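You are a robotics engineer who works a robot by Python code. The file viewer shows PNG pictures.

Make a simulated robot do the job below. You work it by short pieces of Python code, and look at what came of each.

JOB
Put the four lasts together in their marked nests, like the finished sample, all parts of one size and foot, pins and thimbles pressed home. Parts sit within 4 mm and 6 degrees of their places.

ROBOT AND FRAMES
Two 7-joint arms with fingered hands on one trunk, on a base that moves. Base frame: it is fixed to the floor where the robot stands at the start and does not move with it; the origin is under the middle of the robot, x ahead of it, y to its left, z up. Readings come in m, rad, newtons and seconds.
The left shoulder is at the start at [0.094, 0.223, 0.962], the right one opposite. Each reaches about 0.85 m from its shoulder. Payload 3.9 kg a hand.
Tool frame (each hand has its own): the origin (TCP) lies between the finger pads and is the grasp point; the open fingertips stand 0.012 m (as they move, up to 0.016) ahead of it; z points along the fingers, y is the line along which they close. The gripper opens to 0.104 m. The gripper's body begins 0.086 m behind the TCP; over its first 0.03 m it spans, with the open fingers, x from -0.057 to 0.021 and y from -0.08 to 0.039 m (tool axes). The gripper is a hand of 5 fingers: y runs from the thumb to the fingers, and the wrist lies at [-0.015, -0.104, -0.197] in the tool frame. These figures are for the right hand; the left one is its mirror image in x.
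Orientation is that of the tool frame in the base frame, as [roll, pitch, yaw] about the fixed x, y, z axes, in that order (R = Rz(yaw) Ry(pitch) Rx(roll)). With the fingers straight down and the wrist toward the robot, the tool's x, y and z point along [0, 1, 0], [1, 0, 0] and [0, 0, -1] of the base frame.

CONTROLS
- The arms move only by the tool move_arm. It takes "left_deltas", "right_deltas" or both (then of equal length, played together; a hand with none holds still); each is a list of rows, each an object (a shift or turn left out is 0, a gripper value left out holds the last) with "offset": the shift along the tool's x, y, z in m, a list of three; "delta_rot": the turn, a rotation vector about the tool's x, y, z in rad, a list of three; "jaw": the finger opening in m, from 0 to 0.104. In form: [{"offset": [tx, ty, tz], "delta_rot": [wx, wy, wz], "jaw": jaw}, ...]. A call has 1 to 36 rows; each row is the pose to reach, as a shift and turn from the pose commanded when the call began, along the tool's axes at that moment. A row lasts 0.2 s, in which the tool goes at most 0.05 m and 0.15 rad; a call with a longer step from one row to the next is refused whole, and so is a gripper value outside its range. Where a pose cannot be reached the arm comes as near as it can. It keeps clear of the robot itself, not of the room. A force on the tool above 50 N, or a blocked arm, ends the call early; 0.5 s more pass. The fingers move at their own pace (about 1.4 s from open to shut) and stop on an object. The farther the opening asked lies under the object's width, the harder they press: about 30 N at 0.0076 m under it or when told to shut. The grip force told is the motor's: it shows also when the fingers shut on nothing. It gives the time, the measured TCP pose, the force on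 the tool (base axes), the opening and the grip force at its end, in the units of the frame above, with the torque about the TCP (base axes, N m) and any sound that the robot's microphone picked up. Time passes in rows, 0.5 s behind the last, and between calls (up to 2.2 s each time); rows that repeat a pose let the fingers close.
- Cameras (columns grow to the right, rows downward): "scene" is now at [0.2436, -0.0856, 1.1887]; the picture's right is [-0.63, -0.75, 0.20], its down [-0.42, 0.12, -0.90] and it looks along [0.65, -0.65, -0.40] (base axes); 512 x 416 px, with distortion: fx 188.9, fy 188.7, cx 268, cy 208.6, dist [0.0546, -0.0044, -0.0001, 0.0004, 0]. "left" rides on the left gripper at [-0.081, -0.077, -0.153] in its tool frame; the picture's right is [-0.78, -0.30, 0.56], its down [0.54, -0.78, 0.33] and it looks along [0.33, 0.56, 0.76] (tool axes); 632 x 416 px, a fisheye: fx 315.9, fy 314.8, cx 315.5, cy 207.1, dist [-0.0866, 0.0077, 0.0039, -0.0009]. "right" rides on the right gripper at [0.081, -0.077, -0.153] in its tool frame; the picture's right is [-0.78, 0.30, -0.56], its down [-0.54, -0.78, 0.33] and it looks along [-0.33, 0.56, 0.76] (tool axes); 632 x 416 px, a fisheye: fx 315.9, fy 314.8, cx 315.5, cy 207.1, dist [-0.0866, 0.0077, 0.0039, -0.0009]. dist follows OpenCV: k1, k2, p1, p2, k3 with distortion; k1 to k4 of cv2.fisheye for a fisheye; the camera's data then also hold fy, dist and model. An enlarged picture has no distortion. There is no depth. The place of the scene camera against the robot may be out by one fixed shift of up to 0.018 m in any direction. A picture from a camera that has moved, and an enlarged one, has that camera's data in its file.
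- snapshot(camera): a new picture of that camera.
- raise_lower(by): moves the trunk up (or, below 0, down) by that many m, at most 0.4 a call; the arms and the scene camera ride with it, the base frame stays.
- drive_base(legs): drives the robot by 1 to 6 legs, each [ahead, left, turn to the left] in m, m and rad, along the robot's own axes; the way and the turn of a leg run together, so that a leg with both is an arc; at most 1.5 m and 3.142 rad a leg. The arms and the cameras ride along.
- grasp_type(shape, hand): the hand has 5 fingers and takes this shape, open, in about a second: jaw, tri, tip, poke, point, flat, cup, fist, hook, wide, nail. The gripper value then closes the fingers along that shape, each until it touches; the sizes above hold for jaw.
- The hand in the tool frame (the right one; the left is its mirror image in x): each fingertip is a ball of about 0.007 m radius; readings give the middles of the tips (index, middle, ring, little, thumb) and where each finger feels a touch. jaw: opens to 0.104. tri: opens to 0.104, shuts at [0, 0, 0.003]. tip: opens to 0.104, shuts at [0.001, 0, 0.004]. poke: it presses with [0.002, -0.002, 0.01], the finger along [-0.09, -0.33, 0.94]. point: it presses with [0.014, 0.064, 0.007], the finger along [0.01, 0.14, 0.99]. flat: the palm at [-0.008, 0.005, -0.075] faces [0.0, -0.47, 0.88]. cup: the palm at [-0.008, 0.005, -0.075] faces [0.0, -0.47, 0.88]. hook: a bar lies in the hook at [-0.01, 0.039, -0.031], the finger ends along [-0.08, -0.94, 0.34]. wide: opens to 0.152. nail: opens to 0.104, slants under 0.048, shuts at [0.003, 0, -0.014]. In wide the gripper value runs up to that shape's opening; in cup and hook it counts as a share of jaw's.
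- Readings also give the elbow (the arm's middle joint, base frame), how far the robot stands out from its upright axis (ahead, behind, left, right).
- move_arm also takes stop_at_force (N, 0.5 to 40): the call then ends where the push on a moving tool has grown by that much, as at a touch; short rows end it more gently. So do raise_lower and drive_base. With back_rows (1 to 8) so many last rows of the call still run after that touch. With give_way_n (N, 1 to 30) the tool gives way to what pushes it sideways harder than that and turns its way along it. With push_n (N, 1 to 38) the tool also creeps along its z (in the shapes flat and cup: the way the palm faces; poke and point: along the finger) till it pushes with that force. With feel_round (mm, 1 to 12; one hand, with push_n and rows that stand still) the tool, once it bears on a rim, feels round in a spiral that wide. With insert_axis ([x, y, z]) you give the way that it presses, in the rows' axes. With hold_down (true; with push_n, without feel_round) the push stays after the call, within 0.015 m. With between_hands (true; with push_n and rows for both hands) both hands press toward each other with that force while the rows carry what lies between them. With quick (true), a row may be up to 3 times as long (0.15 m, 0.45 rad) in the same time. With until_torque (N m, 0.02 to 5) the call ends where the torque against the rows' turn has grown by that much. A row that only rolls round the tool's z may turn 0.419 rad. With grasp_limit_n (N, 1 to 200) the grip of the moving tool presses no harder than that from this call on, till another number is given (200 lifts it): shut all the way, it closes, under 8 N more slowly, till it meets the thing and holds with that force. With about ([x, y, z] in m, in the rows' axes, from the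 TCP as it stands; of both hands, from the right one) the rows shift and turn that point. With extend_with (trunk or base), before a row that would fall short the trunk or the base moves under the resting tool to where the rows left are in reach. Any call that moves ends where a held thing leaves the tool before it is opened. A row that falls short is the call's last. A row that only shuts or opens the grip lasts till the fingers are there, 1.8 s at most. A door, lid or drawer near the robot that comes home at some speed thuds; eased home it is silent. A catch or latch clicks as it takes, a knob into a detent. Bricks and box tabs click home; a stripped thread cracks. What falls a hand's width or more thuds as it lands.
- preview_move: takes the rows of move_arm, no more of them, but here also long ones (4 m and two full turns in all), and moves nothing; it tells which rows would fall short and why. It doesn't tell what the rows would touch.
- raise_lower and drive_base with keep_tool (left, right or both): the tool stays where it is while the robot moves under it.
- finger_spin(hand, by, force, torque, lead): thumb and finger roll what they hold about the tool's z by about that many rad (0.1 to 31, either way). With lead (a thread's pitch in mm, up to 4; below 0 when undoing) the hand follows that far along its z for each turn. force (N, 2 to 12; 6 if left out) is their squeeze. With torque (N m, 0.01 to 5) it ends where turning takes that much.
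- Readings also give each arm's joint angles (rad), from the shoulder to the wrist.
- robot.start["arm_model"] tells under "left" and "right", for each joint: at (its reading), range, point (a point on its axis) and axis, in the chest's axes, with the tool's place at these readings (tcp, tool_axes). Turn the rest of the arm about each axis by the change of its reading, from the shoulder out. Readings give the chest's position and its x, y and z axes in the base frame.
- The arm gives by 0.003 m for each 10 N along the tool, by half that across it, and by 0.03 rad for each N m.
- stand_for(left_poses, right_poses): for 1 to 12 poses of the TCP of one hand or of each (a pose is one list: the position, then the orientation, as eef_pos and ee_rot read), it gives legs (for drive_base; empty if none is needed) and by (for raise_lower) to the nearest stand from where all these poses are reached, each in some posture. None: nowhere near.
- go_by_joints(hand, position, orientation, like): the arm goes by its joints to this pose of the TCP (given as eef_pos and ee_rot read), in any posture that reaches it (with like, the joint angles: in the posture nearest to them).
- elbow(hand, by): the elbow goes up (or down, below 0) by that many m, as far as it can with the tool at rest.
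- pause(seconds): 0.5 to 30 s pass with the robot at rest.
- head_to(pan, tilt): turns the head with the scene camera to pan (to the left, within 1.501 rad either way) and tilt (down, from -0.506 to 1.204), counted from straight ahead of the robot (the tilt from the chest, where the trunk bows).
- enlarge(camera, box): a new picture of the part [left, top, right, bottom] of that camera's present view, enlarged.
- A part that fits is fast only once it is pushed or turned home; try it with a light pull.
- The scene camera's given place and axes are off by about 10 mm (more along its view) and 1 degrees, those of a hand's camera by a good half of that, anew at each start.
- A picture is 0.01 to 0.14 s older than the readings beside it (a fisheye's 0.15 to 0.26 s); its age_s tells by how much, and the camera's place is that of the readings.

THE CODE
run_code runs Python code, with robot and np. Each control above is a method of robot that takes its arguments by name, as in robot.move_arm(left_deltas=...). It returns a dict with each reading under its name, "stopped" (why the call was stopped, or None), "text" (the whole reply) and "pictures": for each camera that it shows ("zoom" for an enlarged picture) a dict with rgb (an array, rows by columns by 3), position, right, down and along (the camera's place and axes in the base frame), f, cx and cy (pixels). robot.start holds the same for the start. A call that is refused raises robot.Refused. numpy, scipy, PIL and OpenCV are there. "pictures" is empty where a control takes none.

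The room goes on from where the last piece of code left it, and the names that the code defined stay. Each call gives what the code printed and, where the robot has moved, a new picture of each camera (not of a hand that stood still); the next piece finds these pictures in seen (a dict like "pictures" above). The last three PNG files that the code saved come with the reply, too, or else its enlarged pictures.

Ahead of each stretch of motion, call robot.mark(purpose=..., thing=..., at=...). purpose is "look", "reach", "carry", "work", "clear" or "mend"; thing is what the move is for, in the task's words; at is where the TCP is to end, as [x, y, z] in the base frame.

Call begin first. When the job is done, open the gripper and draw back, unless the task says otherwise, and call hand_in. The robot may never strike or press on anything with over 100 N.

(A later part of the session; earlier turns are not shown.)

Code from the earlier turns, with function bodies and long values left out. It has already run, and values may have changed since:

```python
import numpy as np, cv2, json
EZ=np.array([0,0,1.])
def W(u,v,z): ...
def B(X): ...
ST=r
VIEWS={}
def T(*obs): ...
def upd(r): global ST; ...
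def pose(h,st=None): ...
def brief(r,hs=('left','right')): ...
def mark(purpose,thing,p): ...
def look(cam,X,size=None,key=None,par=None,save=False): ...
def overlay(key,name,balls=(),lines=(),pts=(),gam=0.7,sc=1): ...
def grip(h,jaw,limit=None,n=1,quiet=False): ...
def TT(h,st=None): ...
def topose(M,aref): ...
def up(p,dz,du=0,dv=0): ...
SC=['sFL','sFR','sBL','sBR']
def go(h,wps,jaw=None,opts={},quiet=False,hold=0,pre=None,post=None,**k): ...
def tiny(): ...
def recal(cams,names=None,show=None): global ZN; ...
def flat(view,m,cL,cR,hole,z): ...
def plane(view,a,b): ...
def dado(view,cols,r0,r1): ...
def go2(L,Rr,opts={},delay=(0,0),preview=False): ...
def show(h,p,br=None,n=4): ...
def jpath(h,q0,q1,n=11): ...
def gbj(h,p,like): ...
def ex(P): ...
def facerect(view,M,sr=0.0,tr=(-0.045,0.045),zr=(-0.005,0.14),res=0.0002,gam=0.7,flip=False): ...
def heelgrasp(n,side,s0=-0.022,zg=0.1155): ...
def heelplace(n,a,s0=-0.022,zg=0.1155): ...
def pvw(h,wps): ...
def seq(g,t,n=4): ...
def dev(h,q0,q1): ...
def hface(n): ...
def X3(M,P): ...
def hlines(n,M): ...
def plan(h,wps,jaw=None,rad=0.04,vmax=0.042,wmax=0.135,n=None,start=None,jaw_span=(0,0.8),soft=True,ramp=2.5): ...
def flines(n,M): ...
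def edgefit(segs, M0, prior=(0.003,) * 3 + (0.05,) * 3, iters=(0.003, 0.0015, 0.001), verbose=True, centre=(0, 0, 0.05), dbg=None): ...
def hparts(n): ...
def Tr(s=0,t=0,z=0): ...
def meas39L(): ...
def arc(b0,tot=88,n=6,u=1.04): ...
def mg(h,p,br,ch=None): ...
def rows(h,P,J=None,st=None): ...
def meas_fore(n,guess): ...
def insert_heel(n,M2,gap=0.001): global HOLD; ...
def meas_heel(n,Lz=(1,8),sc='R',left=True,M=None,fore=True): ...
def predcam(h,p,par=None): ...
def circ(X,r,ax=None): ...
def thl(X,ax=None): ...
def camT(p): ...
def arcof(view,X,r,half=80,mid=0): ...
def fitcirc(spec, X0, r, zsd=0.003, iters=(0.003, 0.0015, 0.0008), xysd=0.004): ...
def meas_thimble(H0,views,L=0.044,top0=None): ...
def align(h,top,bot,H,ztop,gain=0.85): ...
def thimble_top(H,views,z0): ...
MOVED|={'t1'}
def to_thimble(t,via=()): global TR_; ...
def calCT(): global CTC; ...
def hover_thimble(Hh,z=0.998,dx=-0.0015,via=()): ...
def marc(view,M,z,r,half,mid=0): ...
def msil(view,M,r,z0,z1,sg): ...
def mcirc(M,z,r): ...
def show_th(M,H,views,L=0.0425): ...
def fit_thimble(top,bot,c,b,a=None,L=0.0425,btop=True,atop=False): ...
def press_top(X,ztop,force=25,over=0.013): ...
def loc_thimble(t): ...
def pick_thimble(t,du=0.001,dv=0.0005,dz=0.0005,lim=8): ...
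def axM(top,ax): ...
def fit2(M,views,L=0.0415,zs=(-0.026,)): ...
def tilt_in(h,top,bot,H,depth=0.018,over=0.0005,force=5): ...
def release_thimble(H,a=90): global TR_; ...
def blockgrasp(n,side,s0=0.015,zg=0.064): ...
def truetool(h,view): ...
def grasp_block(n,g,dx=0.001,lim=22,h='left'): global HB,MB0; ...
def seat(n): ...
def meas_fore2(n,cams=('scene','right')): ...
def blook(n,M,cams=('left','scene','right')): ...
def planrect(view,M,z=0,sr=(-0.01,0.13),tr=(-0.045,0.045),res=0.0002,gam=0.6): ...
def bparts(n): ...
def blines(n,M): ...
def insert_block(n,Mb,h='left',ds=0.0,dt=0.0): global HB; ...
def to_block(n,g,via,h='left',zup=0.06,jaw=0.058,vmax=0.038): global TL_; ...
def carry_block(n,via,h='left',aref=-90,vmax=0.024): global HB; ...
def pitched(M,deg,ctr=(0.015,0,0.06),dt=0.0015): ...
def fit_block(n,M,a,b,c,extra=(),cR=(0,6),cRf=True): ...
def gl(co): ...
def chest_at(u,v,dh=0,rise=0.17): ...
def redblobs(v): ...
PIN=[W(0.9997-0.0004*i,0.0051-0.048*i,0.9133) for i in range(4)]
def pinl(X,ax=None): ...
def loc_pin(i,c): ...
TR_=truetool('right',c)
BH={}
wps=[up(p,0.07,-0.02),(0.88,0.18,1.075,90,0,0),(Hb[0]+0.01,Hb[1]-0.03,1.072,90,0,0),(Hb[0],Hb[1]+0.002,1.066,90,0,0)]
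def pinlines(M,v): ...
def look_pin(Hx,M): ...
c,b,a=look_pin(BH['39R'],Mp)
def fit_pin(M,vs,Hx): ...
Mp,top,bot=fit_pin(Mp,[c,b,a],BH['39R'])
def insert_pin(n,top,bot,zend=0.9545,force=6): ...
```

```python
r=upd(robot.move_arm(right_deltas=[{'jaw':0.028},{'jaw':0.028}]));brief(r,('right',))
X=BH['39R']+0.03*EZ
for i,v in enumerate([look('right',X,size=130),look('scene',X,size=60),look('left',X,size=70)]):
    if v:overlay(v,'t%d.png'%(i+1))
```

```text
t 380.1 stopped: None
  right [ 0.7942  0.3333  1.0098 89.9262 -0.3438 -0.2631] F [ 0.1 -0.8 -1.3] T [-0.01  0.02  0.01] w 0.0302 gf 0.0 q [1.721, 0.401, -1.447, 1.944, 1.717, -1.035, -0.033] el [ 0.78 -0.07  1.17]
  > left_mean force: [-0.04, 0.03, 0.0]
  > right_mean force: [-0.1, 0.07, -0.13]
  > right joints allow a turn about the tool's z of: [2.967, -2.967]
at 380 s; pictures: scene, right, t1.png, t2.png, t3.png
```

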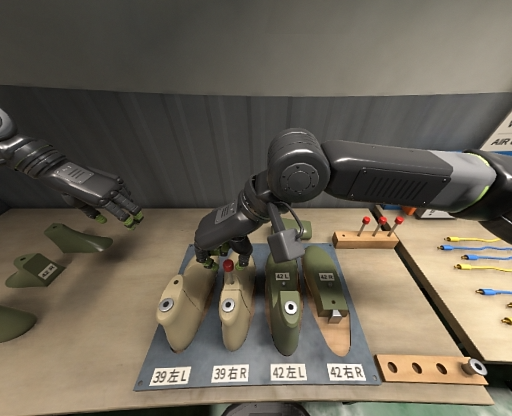

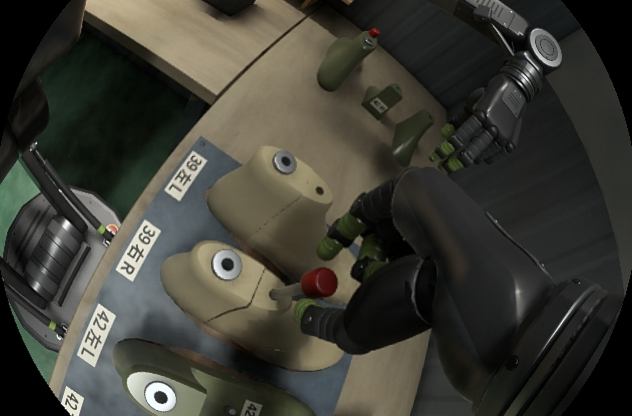

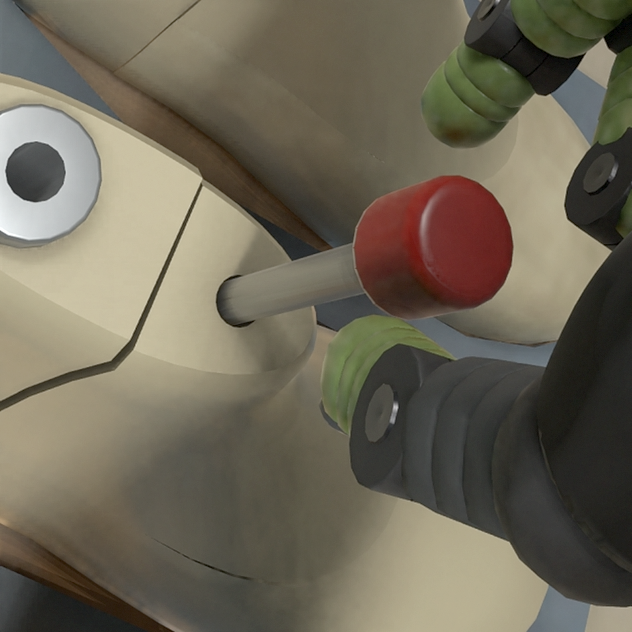

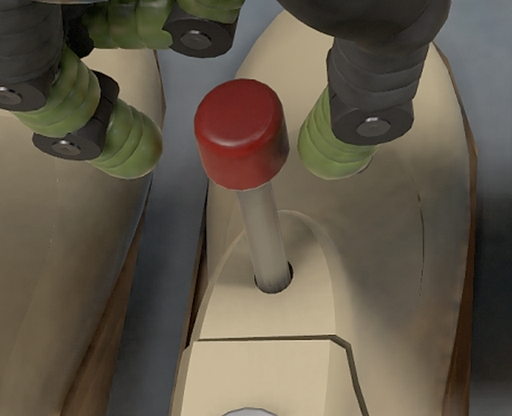

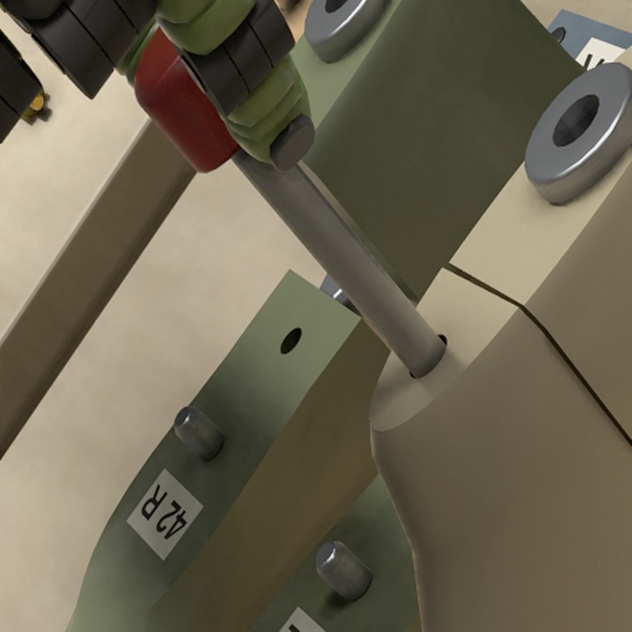

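```python
def press_pin(n,ztop,force=28,over=0.011,opened=True):
    c=look('right',BH[n]+0.03*EZ,size=130);tt=topose(truetool('right',c),90);p=pose('right');Hb=B(BH[n]);dz=p[2]-tt[2]
    q=p+np.r_[Hb[0]+0.001-tt[0],Hb[1]+0.001-tt[1],0,0,0,0];z0=ztop+0.011+dz+0.004;z1=0.9614+0.011+dz
    mark('work','pin in last '+n,np.r_[q[:2],z1])
    at=lambda z:np.r_[q[:2],z,q[3:]]
    P=[at(p[2]+(z0-p[2])*f) for f in(0.25,0.65,0.92,1)];R_=rows('right',P)
    if not opened:R_=[{'jaw':0.029}]+R_
    R_.append(dict(R_[-1],jaw=0.0))
    r=upd(robot.move_arm(right_deltas=R_,grasp_limit_n=8));print(r['stopped'],np.array(r['right_fingertips'])[[0,4]])
    p=pose('right');D=z0-z1
    zs=list(np.linspace(0,D-0.004,int(np.ceil((D-0.004)/0.0045))+1)[1:])+list(np.arange(D-0.0015,D+over+0.0001,0.0025))
    r=upd(robot.move_arm(right_deltas=rows('right',[up(p,-z) for z in zs]),stop_at_force=force));brief(r,('right',));print('went',p[2]-pose('right')[2],'of',D)
    X=BH[n]+0.012*EZ
    for i,v in enumerate([look('right',X,size=110),look('scene',X,size=50),look('left',X,size=50)]):
        if v:overlay(v,'t%d.png'%(i+1))
    return r
recal(['right'],names=SC+['b42L','b42R'])
r=press_pin('39R',1.0165)
```

```text
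GOAL {'39L': array([0.7828, 0.4472]), '39R': array([0.7813, 0.3313]), '42L': array([0.7756, 0.218 ]), '42R': array([0.7745, 0.1021])} PHI -0.54 dz 0.0009 scale 0.9984512578599013
15 obs; shots [array([ 0.6, -0.8,  0.8,  0.1,  0.1, -1.2])]
None [[ 0.0019  0.0058  0.0042]
 [-0.0002 -0.0045  0.003 ]]
t 387.3 stopped: None
  right [ 0.7994  0.3324  0.9719 89.8116 -0.4584 -0.6069] F [-1.5 -1.  16.3] T [-0.06 -0.    0.01] w 0.0 gf 7.7 q [1.649, 0.41, -1.501, 1.951, 1.634, -0.977, -0.049] el [ 0.78 -0.07  1.15]
  > right joints allow a turn about the tool's z of: [2.967, -2.967]
  > heard: snap
went 0.06059999999999999 of 0.05909999999999982
at 387 s; pictures: scene, right, t1.png, t2.png, t3.png
```

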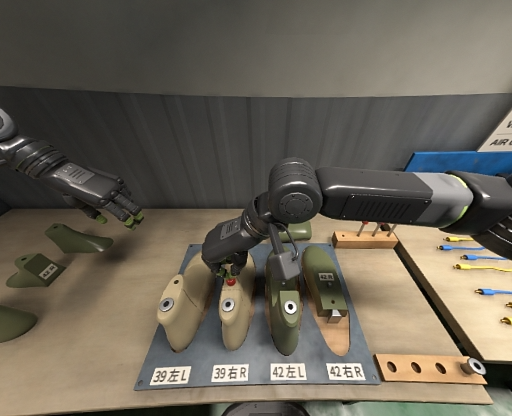

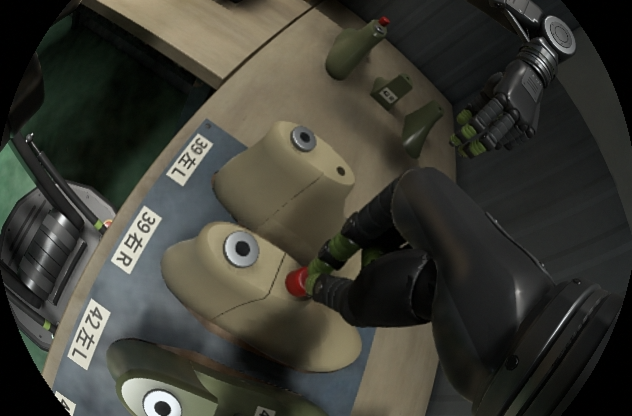

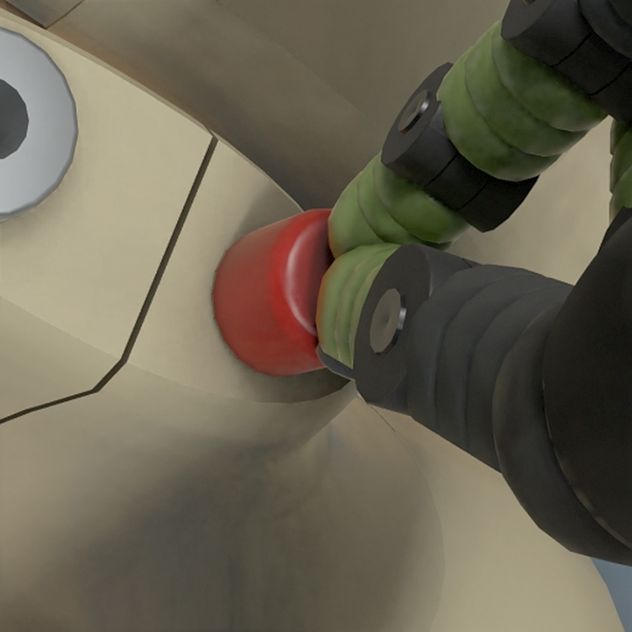

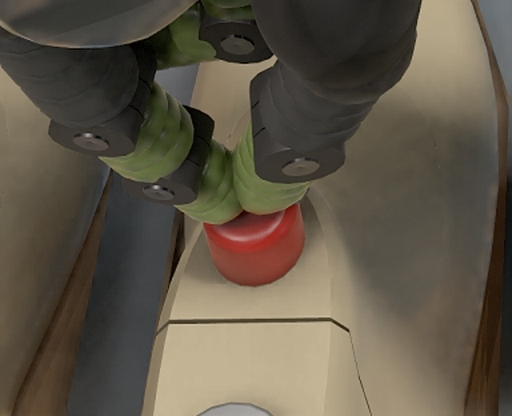

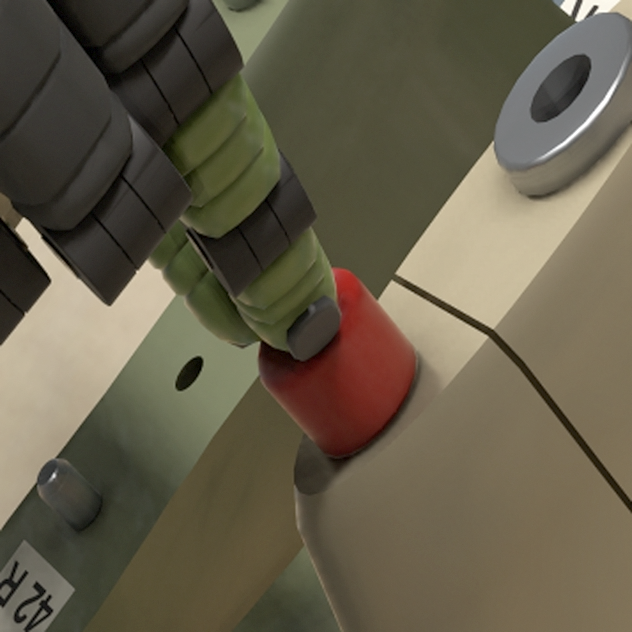

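```python
def loc_pin(i,vs):
    X=PIN[i].copy();Mp=np.eye(4);Mp[:3,3]=X;segs=[]
    for v in vs:segs+=[(v,msil(v,Mp,0.0092,-0.008,0.005,s)) for s in(1,-1)]+[(v,marc(v,Mp,-0.0085,0.0092,70))]+[(v,marc(v,Mp,0.0075,0.0083,50,180))]
    Mp=edgefit(segs,Mp,prior=(0.002,0.002,0.00003,1e-4,1e-4,1e-4),iters=(0.002,0.001,0.0007),centre=(0,0,0),verbose=False)
    for j,v in enumerate(vs):overlay(v,'t%d.png'%(j+1),lines=[mcirc(Mp,-0.009,0.0092),mcirc(Mp,0.006,0.0092)])
    print('pin',B(Mp[:3,3]));return B(Mp[:3,3])
def to_pin(i,via=((0.9,0.15,1.03,90,0,0),)):
    global TR_
    p=pose('right');X_=B(PIN[i])+[0.001,0,0];mark('reach','pin',X_+[0,0,0.004])
    wps=[up(p,0.04)]+list(via)+[(X_[0],X_[1],0.99,90,0,0),(X_[0],X_[1],0.943,90,0,0)]
    go('right',wps,jaw=0.032,jaw_span=(0.2,0.7),vmax=0.038,rad=0.03,ramp=3,hold=1)
    recal(['right','scene'],names=SC+['b42L','b42R'] if 'b42L' not in MOVED and 'b42R' not in MOVED else SC)
    c=look('right',PIN[i]+0.005*EZ,size=120);b=look('scene',PIN[i],size=40);TR_=truetool('right',c);print(topose(TR_,90))
    return loc_pin(i,[c,b])
X_=to_pin(1)
```

```text
t 391.4 stopped: None
  right [ 0.9999 -0.0434  0.936  89.9835  0.1719  0.1485] F [ 0.7 -0.4 -0.3] T [-0.02  0.01 -0.02] w 0.032 gf 0.0 q [1.491, 0.784, -1.297, 0.995, 2.021, -1.538, -1.377] el [ 0.71 -0.18  1.11]
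  > right joints allow a turn about the tool's z of: [4.363, -0.698]
  err [-0.0004 -0.0005 -0.007  -0.0165  0.1719  0.1485] 19 rows
GOAL {'39L': array([0.7828, 0.4472]), '39R': array([0.7813, 0.3313]), '42L': array([0.7756, 0.2179]), '42R': array([0.7745, 0.1021])} PHI -0.54 dz 0.0009 scale 0.9985230992974498
13 obs; shots [array([ 0.3,  0.7,  0.8,  2.3, -0.8, -0.7]), array([ 0.1,  0.1,  0.1, -0.1,  0.2,  0.2])]
[ 0.9978 -0.0435  0.9355 89.8435  0.2564  0.1976]
pin [ 1.0004 -0.0434  0.9133]
at 391 s; pictures: scene, right, t1.png, t2.png
```

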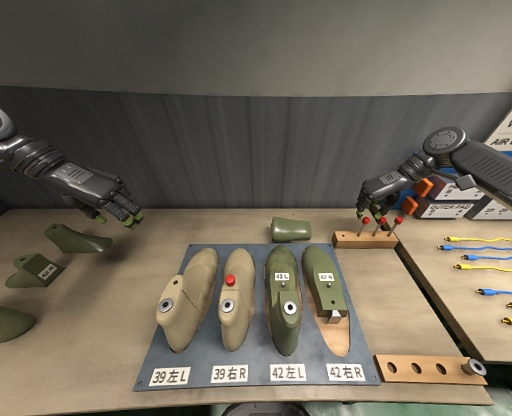

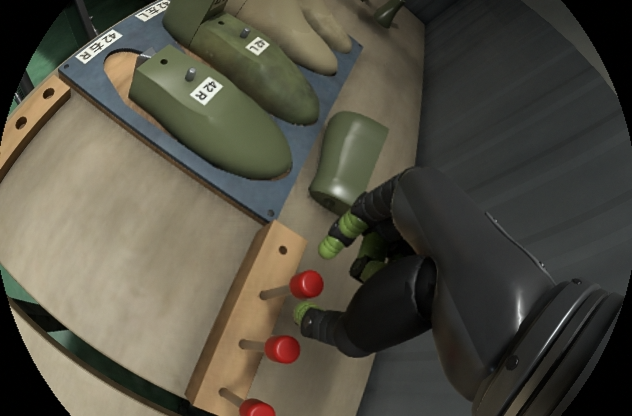

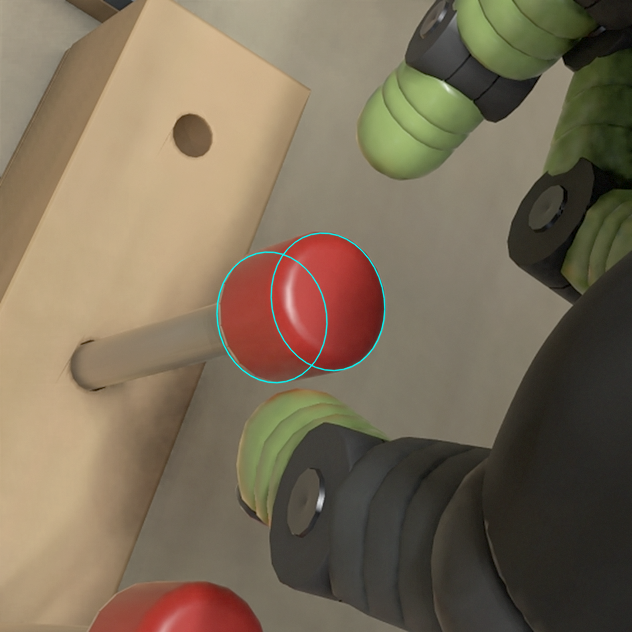

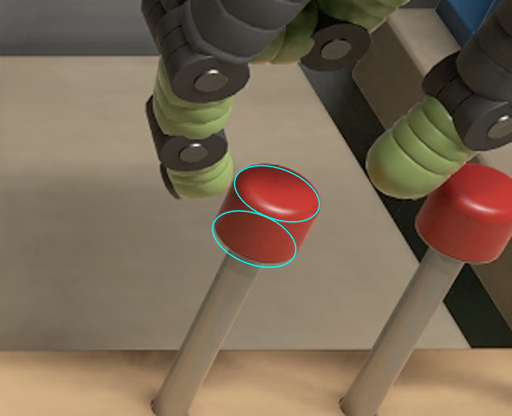

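```python
def pick_pin(X_,n):
    tt=topose(TR_,90);d=X_+[0.0005,0.0007,0.0042]-tt[:3];print(d)
    go('right',[pose('right')+np.r_[d,0,0,0]],vmax=0.009,quiet=True)
    r=grip('right',0.0,limit=18,quiet=True);print(r['right_grip_width'],r['right_gripper_force'],r['right_touch'])
    p=pose('right');Hb=B(BH[n]);mark('carry','pin for last '+n,(Hb[0],Hb[1],1.066))
    r=go('right',[up(p,0.05)],vmax=0.008,soft=False,ramp=4,quiet=True);print(r['stopped'],r['right_grip_width'],r['right_gripper_force'],r['right_touch'])
    return not r['stopped'] and r['right_grip_width']>0.008
def carry_pin(n):
    Hb=B(BH[n]);p=pose('right');wps=[up(p,0.07,-0.02),(0.88,(Hb[1]+p[1])/2,1.08,90,0,0),(Hb[0]+0.03,Hb[1]-0.03,1.078,90,0,0),(Hb[0],Hb[1]+0.001,1.066,90,0,0)]
    if not pvw('right',wps+[(Hb[0],Hb[1],0.955,90,0,0)]):return
    r=go('right',wps,vmax=0.028,ramp=5,hold=1)
    if r['stopped']:return
    recal(['left','right','scene'],names=SC+[k for k in['b42L','b42R'] if k not in MOVED])
    Mp=axM(X3(TT('right'),[0,-0.002,0.004])[0],EZ);vs=look_pin(BH[n],Mp);return fit_pin(Mp,vs,BH[n])
if pick_pin(X_,'39L'):
    Mp,top,bot=carry_pin('39L')
```

```text
[ 0.0031  0.0007 -0.018 ]
0.0137 8.1 [[0.0029, 0.0076, 0.0041], None, None, None, [-0.003, -0.0092, 0.0015]]
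None 0.0129 18.3 [[0.0105, 0.0061, 0.0031], None, None, None, [-0.0017, -0.0076, 0.0011]]
every row is in reach
t 403.0 stopped: None
  right [ 0.7967  0.4446  1.0651 89.9835 -0.1146 -0.0233] F [ 0.6 -0.3 -1.5] T [-0.01  0.01  0.03] w 0.0128 gf 17.4 q [1.873, 0.054, -1.44, 1.607, 1.81, -1.054, 0.0] el [0.79 0.04 1.22]
  > right_touch: [[0.0088, 0.0074, 0.0039], -, -, -, [-0.0012, -0.0082, 0.0022]]
  > right joints allow a turn about the tool's z of: [1.571, -1.396]
  err [-0.003  -0.0012 -0.0009 -0.0165 -0.1146 -0.0233] 28 rows
GOAL {'39L': array([0.7828, 0.4472]), '39R': array([0.7813, 0.3313]), '42L': array([0.7756, 0.2179]), '42R': array([0.7745, 0.1021])} PHI -0.54 dz 0.001 scale 0.9984956943208272
26 obs; shots [array([-0.1,  0.8,  0.3,  0.4,  1.3, -1.4]), array([ 0.3, -0.2, -0.3,  0.1, -0.1, -1. ]), array([0.2, 0. , 0.1, 0. , 0.1, 0.1])]
fit [ 0.7944  0.4453  1.0599 46.9922 -0.9071  0.8222] sd [0.0003 0.0001 0.0009 0.0042 0.0109 0.0001]
   res [('v1122', 42, 0.92), ('v1122', 51, 0.9), ('v1123', 51, -0.39), ('v1123', 51, -0.31), ('v1123', 10, 0.02), ('v1124', 34, -0.09), ('v1124', 34, 0.03)]
top [0.7944 0.4453 1.0599] tip [0.7946 0.443  0.9519] tip-hole [-0.005  -0.0018  0.0086] axis [-0.0018  0.0213  0.9998]
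at 403 s; pictures: scene, right, t1.png, t2.png, t3.png
```

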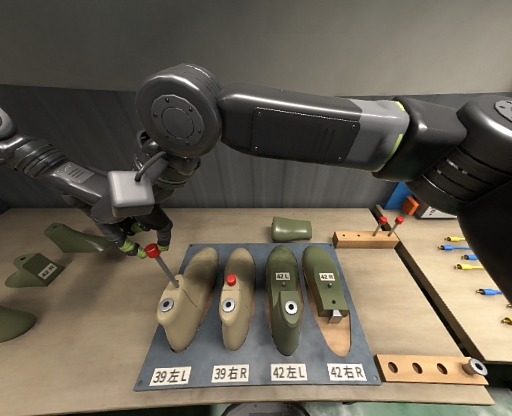

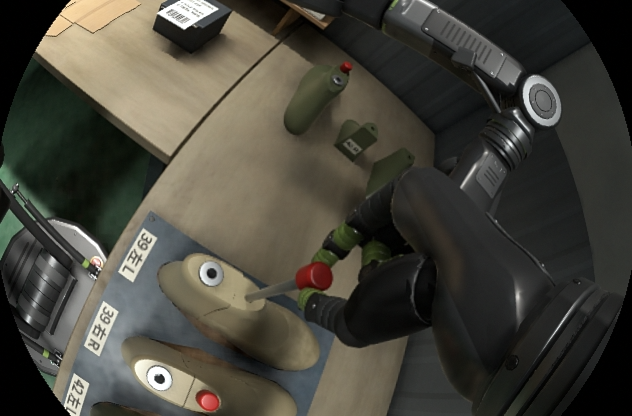

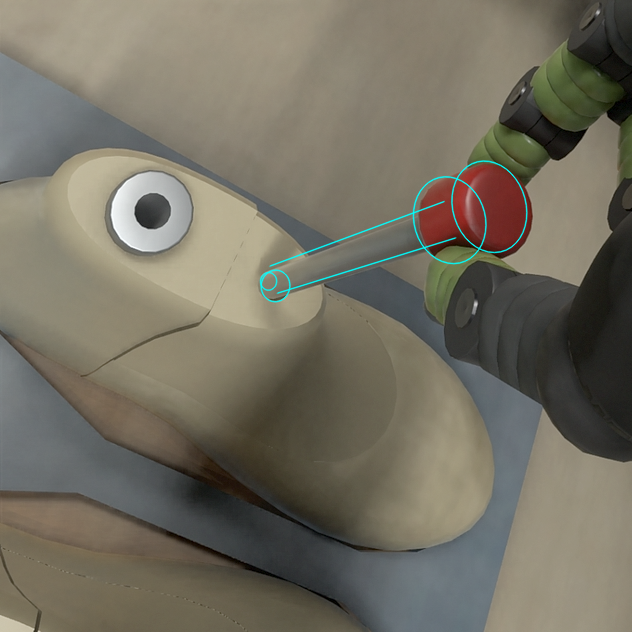

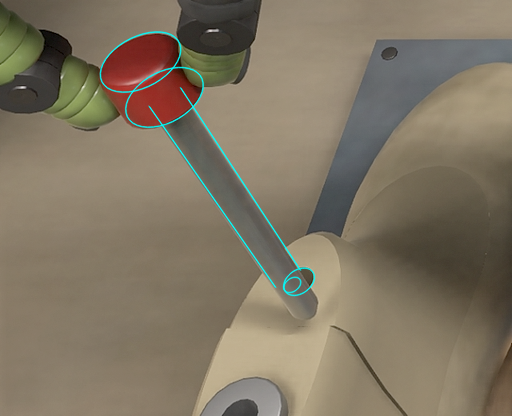

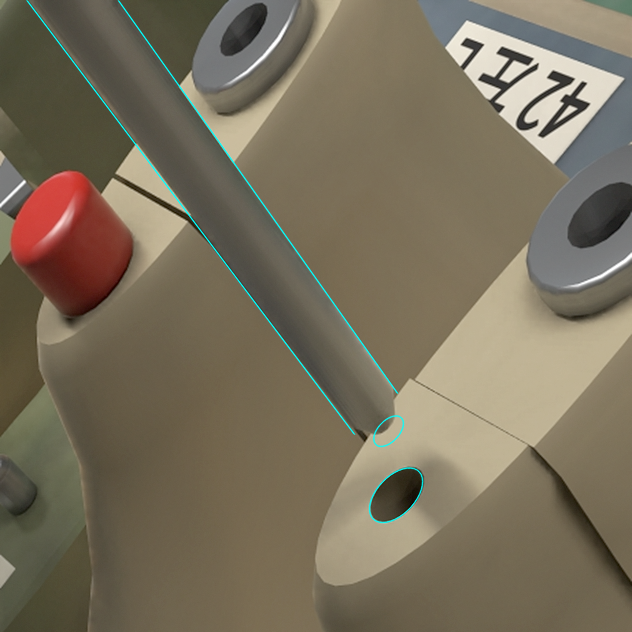

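```python
vs=[k for k in VIEWS if k[0]=='v'][-3:];c,b,a=vs;print([VIEWS[k]['cam'] for k in vs])
tp,e=T((c,274,290),(b,306,309),(a,378,420));hd,e2=T((c,478,212),(b,152,79));print(tp,e,hd,e2,np.linalg.norm(tp-hd))
Mp,top,bot=fit_pin(axM(W(*hd),W(*hd)-W(*tp)),vs,BH['39L']);print(np.array(ST['right_fingertips'])[[0,4]],(np.linalg.inv(truetool('right',c))@Mp)[:3,3])
```

```text
['right', 'scene', 'left']
[0.7934 0.4393 0.9492] [4.9 5.5 1.4] [0.7997 0.4497 1.0516] [0.4 0.4] 0.10316756982648141
fit [ 0.795   0.4461  1.0588 47.0298 -1.0552  1.6051] sd [0.0003 0.0001 0.0007 0.0041 0.0098 0.0001]
   res [('v1122', 44, 0.91), ('v1122', 51, 0.89), ('v1123', 51, -0.4), ('v1123', 51, -0.31), ('v1123', 10, 0.01), ('v1124', 34, -0.05), ('v1124', 34, 0.0)]
top [0.795  0.4461 1.0588] tip [0.7944 0.4425 0.9509] tip-hole [-0.0053 -0.0023  0.0076] axis [0.0056 0.033  0.9994]
[[ 0.0104  0.0098  0.0037]
 [-0.0031 -0.0133  0.0028]] [0.0024 0.0016 0.0078]
at 403 s; pictures: t1.png, t2.png, t3.png
```

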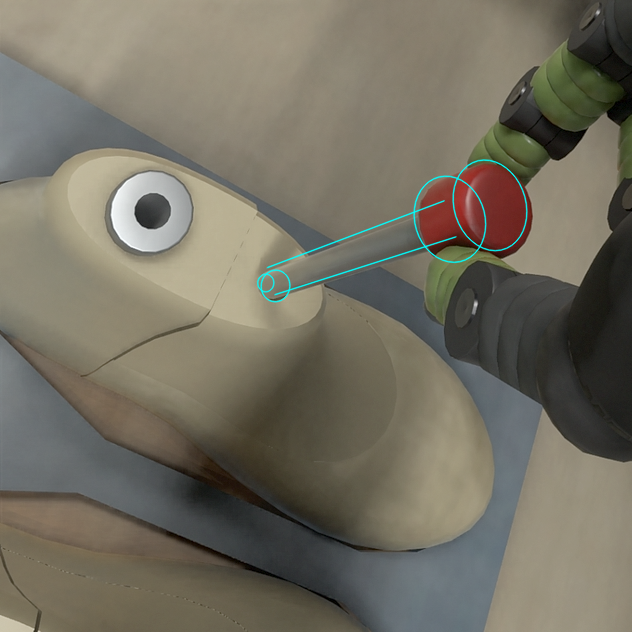

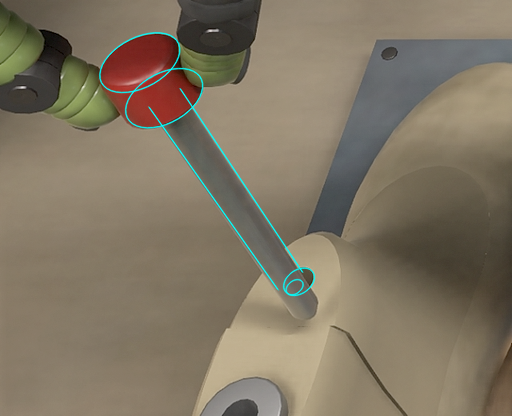

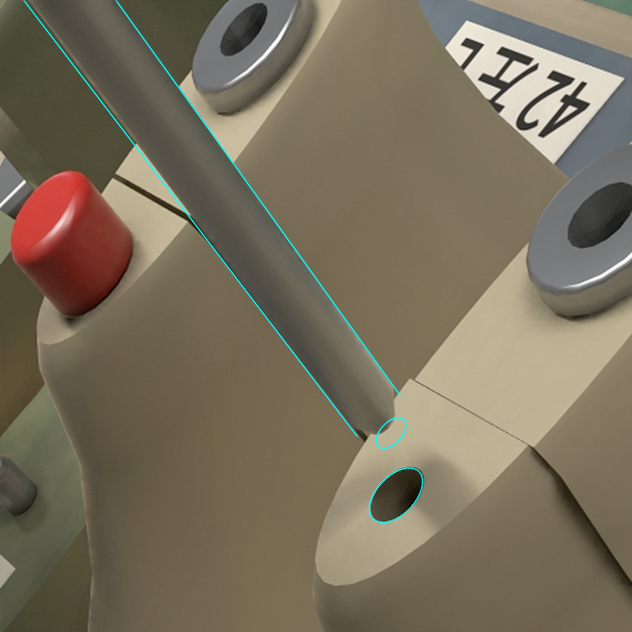

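```python
recal(['left','right','scene'],names=SC+[k for k in['b42L','b42R'] if k not in MOVED])
vs=look_pin(BH['39L'],Mp);c,b,a=vs
print([ (VIEWS[k].get('age_s')) for k in vs], robot.snapshot(camera='right')['text'])
```

```text
GOAL {'39L': array([0.7828, 0.4472]), '39R': array([0.7813, 0.3313]), '42L': array([0.7756, 0.2179]), '42R': array([0.7745, 0.1021])} PHI -0.54 dz 0.001 scale 0.9985026193311238
26 obs; shots [array([-0.2,  0.7,  0.4,  0.7,  1.1, -1.3]), array([ 0.4, -0.3, -0.3,  0.3, -0.1, -1. ]), array([0.2, 0. , 0.1, 0. , 0.1, 0.1])]
[0.186, 0.053, 0.211] taken
at 403 s; pictures: t1.png, t2.png, t3.png
```

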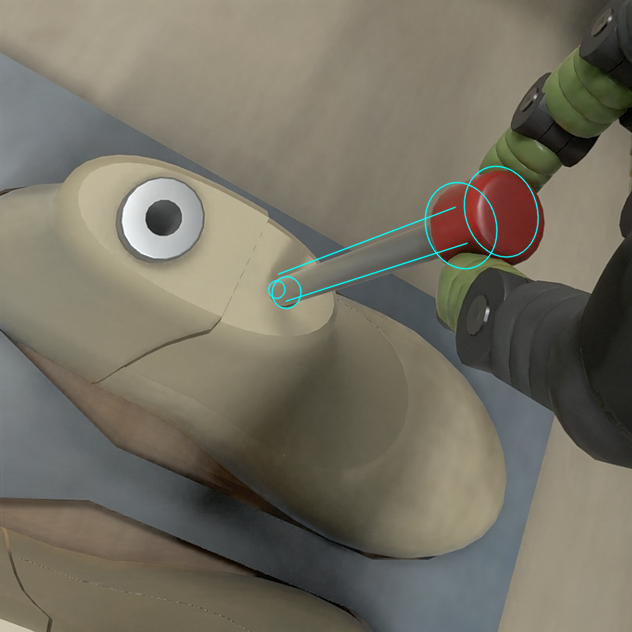

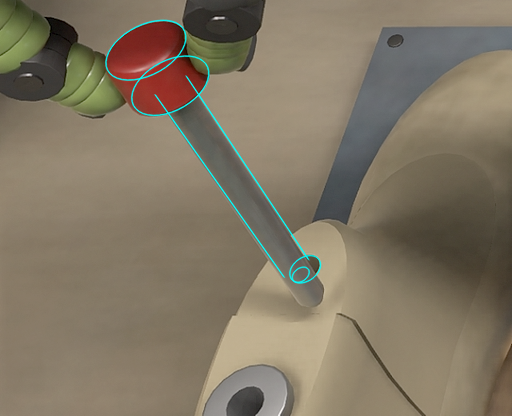

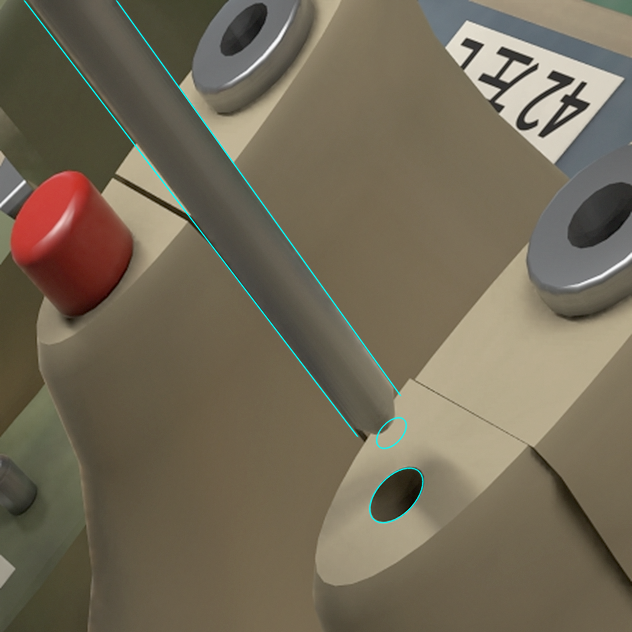

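```python
print(T((b,312,297),(a,378,420)),T((c,286,296),(a,378,420)),T((c,286,296),(b,312,297)))
c2=look('right',BH['39L']+0.01*EZ,size=60);b2=look('scene',BH['39L']+0.01*EZ,size=34)
overlay(c2,'t1.png',pts=[BH['39L']]);overlay(b2,'t2.png',pts=[BH['39L']])
```

```text
(array([0.791 , 0.4368, 0.9474]), array([2.8, 2.8])) (array([0.7958, 0.4415, 0.9531]), array([1.2, 1.2])) (array([0.8106, 0.455 , 0.906 ]), array([2.3, 2.3]))
at 403 s; pictures: t1.png, t2.png
```

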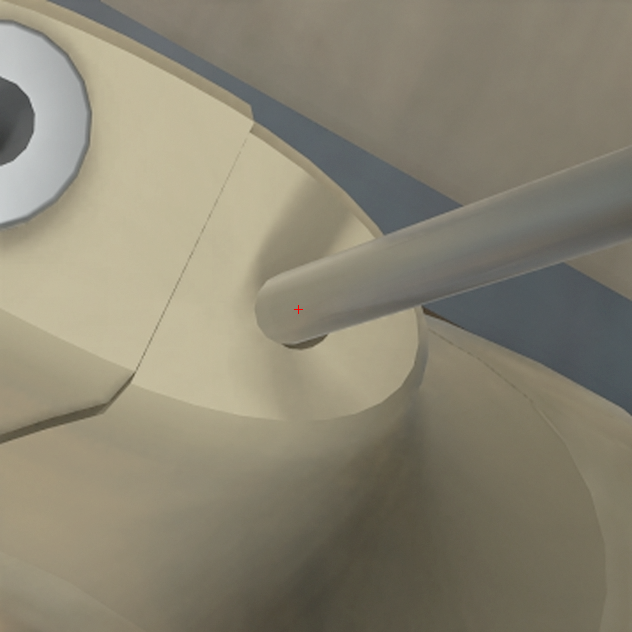

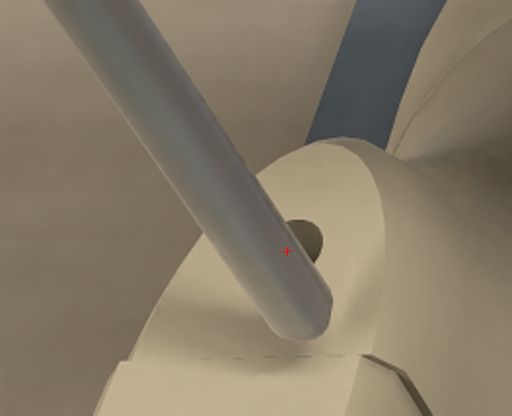

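```python
r=upd(robot.pause(seconds=0.5));brief(r,('right',));print(np.array(ST['right_fingertips'])[[0,4]])
recal(['left','right','scene'],names=SC+[k for k in['b42L','b42R'] if k not in MOVED])
vs=look_pin(BH['39L'],Mp);c,b,a=vs
```

```text
t 403.5 stopped: None
  right [ 0.7967  0.4447  1.065  89.9835 -0.1146 -0.0233] F [ 0.1  0.5 -0.6] T [-0.02  0.02 -0.02] w 0.0123 gf 10.8 q [1.873, 0.054, -1.44, 1.607, 1.81, -1.054, 0.0] el [0.79 0.04 1.22]
  > left_mean force: [0.0, 0.24, -0.45]
  > right_mean force: [0.08, 0.38, -0.08]
  > right_touch: [[0.0031, 0.0081, 0.0045], -, -, -, [0.0049, -0.0102, 0.003]]
[[ 0.0001  0.0121  0.0039]
 [ 0.0051 -0.0148  0.0031]]
GOAL {'39L': array([0.7828, 0.4472]), '39R': array([0.7813, 0.3313]), '42L': array([0.7756, 0.2179]), '42R': array([0.7745, 0.1021])} PHI -0.54 dz 0.001 scale 0.9985088325124124
26 obs; shots [array([-0.2,  0.7,  0.4,  0.8,  1. , -1.3]), array([ 0.5, -0.2, -0.4, -0. , -0.3, -1.1]), array([0.2, 0. , 0.1, 0.1, 0.1, 0.1])]
at 404 s; pictures: scene, t1.png, t2.png, t3.png
```

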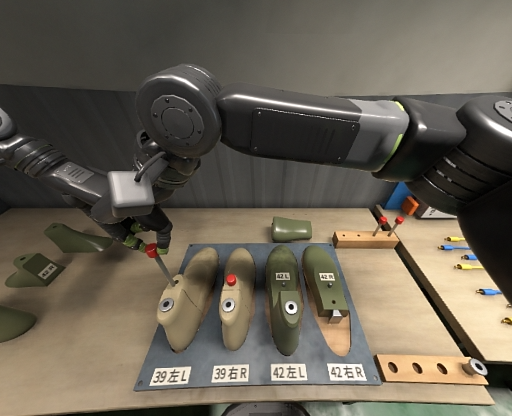

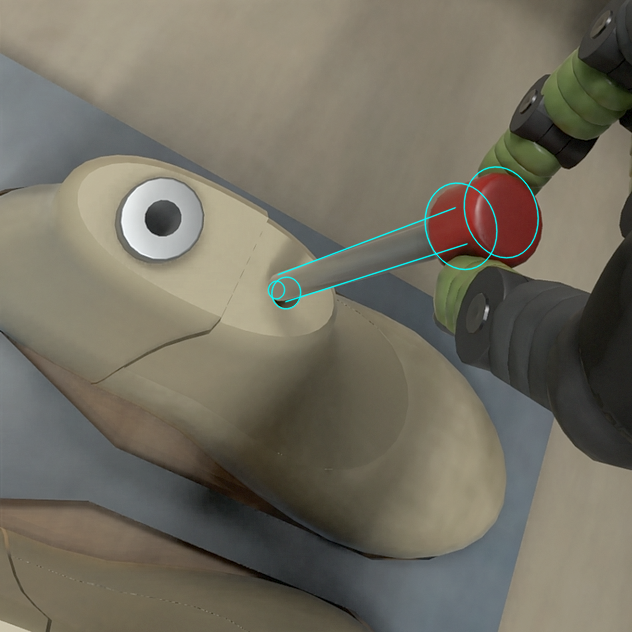

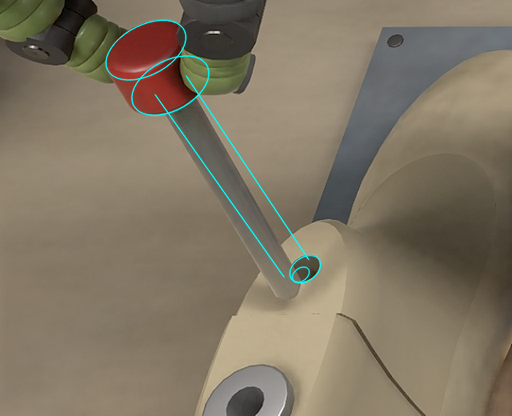

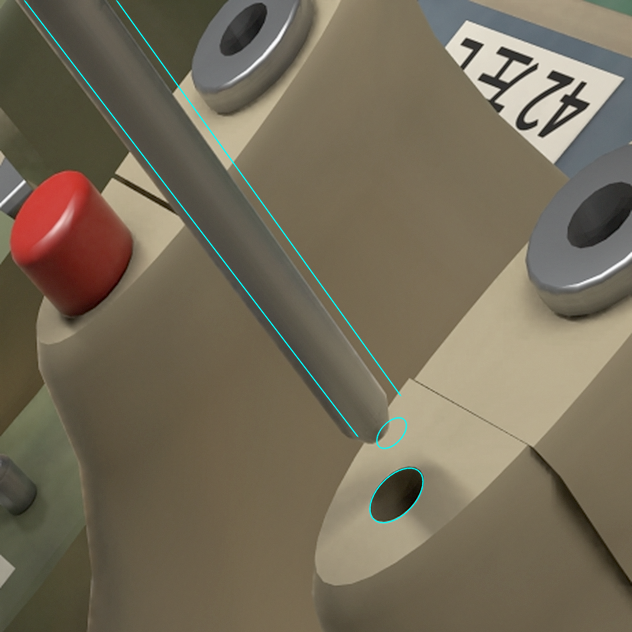

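```python
r=upd(robot.move_arm(right_deltas=[{'offset':[0,0,0]}]*3,grasp_limit_n=10));brief(r,('right',));print(np.array(ST['right_fingertips'])[[0,4]])
recal(['left','right','scene'],names=SC+[k for k in['b42L','b42R'] if k not in MOVED])
vs=look_pin(BH['39L'],Mp);c,b,a=vs
```

```text
t 405.1 stopped: None
  right [ 0.7976  0.4432  1.0653 89.9835 -0.1146 -0.0233] F [-0.8  0.2 -0.7] T [-0.01 -0.01  0.04] w 0.0142 gf 8.9 q [1.871, 0.058, -1.44, 1.611, 1.81, -1.054, 0.0] el [0.79 0.04 1.22]
  > left_mean force: [-0.16, 0.16, 0.15]
  > right_mean force: [0.11, 0.01, -0.41]
  > right_touch: [[0.0006, 0.0078, 0.0038], -, -, -, [0.0012, -0.0106, 0.0028]]
  > right joints allow a turn about the tool's z of: [1.571, -1.396]
[[ 0.0011  0.0127  0.005 ]
 [ 0.0014 -0.0152  0.0035]]
GOAL {'39L': array([0.7827, 0.4472]), '39R': array([0.7813, 0.3312]), '42L': array([0.7756, 0.2179]), '42R': array([0.7745, 0.1021])} PHI -0.54 dz 0.001 scale 0.9984871242002846
26 obs; shots [array([-0.2,  0.7,  0.4,  0.9,  0.9, -1.3]), array([ 0.5,  0.2, -0.1,  0.2, -1.4,  2. ]), array([0.2, 0. , 0.1, 0.1, 0.1, 0.1])]
at 405 s; pictures: scene, t1.png, t2.png, t3.png
```

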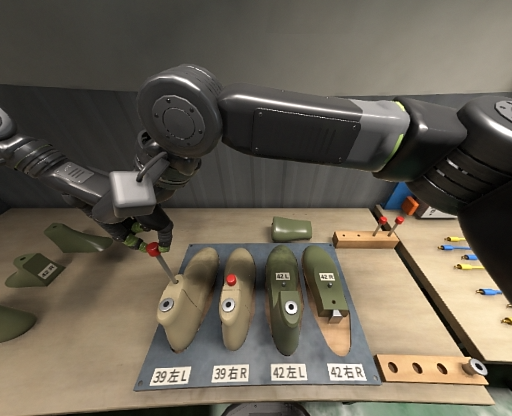

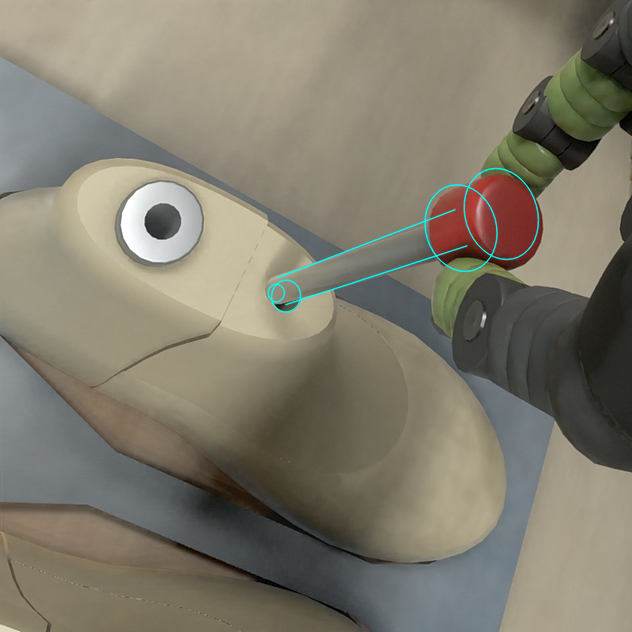

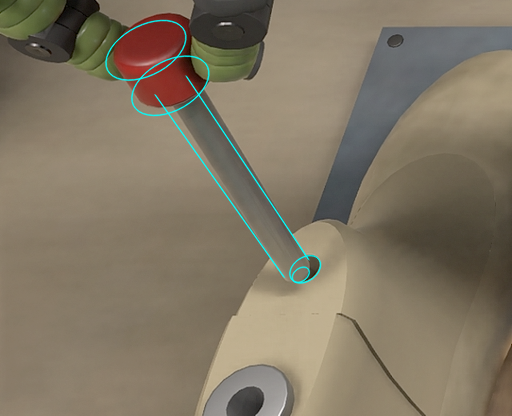

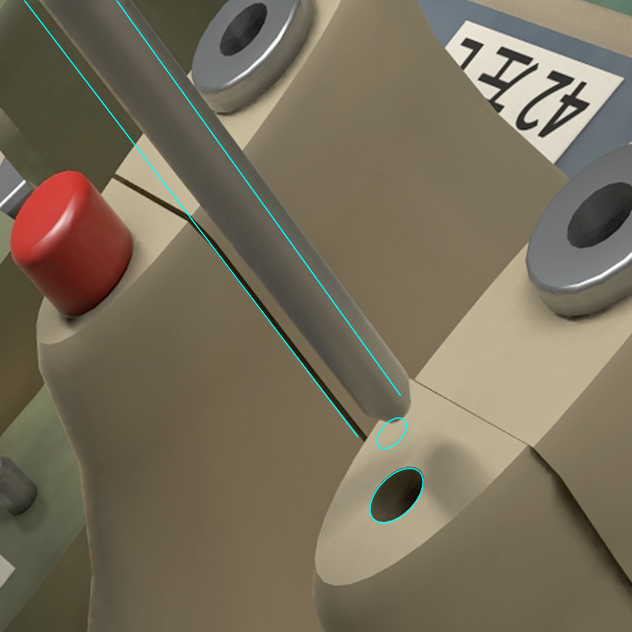

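```python
tp,e=T((c,280,291),(b,298,271),(a,392,408));hd,e2=T((c,486,219),(b,163,61));print(tp,e,hd,e2,np.linalg.norm(tp-hd))
Mp,top,bot=fit_pin(axM(W(*hd),W(*hd)-W(*tp)),vs,BH['39L'])
```

```text
[0.7934 0.4424 0.9532] [0.8 0.6 1.2] [0.7971 0.4467 1.0564] [0.7 0.7] 0.10330730613020367
fit [ 0.7929  0.4415  1.0653 46.9976  0.2352  0.6247] sd [0.0003 0.0001 0.0008 0.003  0.0117 0.0001]
   res [('v1190', 51, -0.4), ('v1190', 51, -0.14), ('v1191', 51, 0.04), ('v1191', 51, 0.3), ('v1191', 10, 0.0), ('v1192', 34, -0.04), ('v1192', 17, 0.07)]
top [0.7929 0.4415 1.0653] tip [0.7918 0.4409 0.9573] tip-hole [-0.0079 -0.0039  0.014 ] axis [0.0104 0.0052 0.9999]
at 405 s; pictures: t1.png, t2.png, t3.png
```

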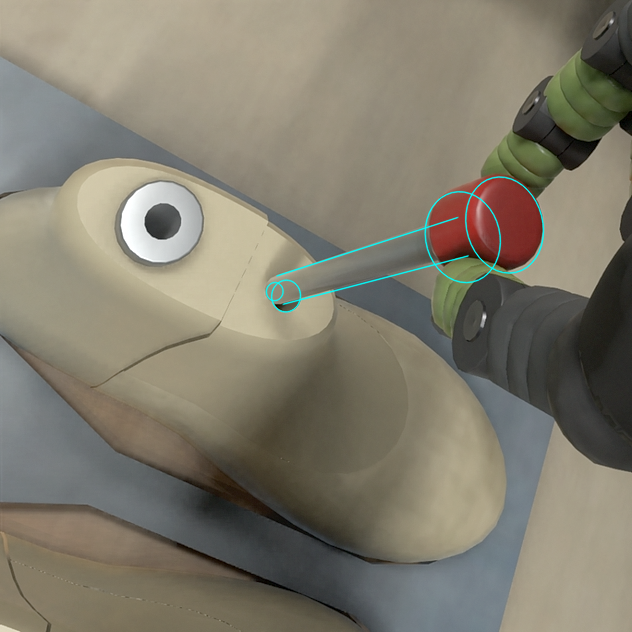

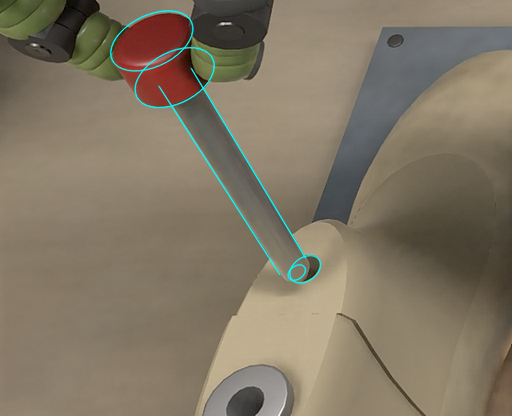

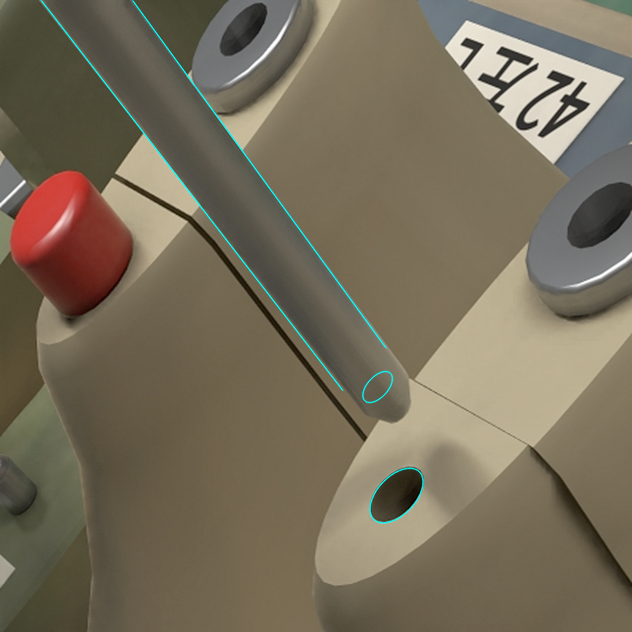

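```python
p=pose('right');d=B(BH['39L'])[:2]-np.array([0.7926,0.4417]);print(d)
go('right',[p+np.r_[d,-0.005,0,0,0]],vmax=0.004,hold=1)
recal(['left','right','scene'],names=SC+[k for k in['b42L','b42R'] if k not in MOVED])
Hx=BH['39L'];vs=[look('right',Hx+0.006*EZ,size=50),look('scene',Hx+0.006*EZ,size=34),look('left',Hx+0.006*EZ,size=36)]
Mv=axM(Hx+(0.004+0.1115)*EZ,EZ)
def pinlines(M,v):return [X3(M,msil(v,M,0.004,-0.009,-0.1075,s)) for s in(1,-1)]+[mcirc(M,-0.009,0.0092),mcirc(M,0.006,0.0092),mcirc(M,-0.1115,0.0025)]
for i,v in enumerate(vs):overlay(v,'t%d.png'%(i+1),lines=pinlines(Mv,v)+[circ(Hx,0.0046)])
print(np.array(ST['right_fingertips'])[[0,4]])
```

```text
[0.0071 0.0031]
t 406.8 stopped: None
  right [ 0.8051  0.4473  1.0598 89.9835 -0.     -0.0233] F [-0.2 -0.6 -0.4] T [-0.    0.01  0.02] w 0.0138 gf 9.8 q [1.857, 0.044, -1.445, 1.58, 1.805, -1.054, -0.024] el [0.79 0.04 1.22]
  > right_touch: [[0.0014, 0.0074, 0.0043], -, -, -, [0.0019, -0.0098, 0.0034]]
  > right joints allow a turn about the tool's z of: [1.571, -1.396]
  err [ 0.0005  0.0009 -0.0005  0.      0.1146  0.    ] 8 rows
GOAL {'39L': array([0.7827, 0.4472]), '39R': array([0.7813, 0.3312]), '42L': array([0.7755, 0.2179]), '42R': array([0.7745, 0.1021])} PHI -0.53 dz 0.001 scale 0.9984855860835674
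26 obs; shots [array([-0.2,  0.7,  0.4,  0.9,  0.9, -1.3]), array([ 0.8, -0.3, -0.7, -0.4,  0.1, -0.8]), array([0.2, 0. , 0.1, 0. , 0.1, 0.1])]
[[ 0.0011  0.0127  0.005 ]
 [ 0.0014 -0.0152  0.0035]]
at 407 s; pictures: scene, right, t1.png, t2.png, t3.png
```

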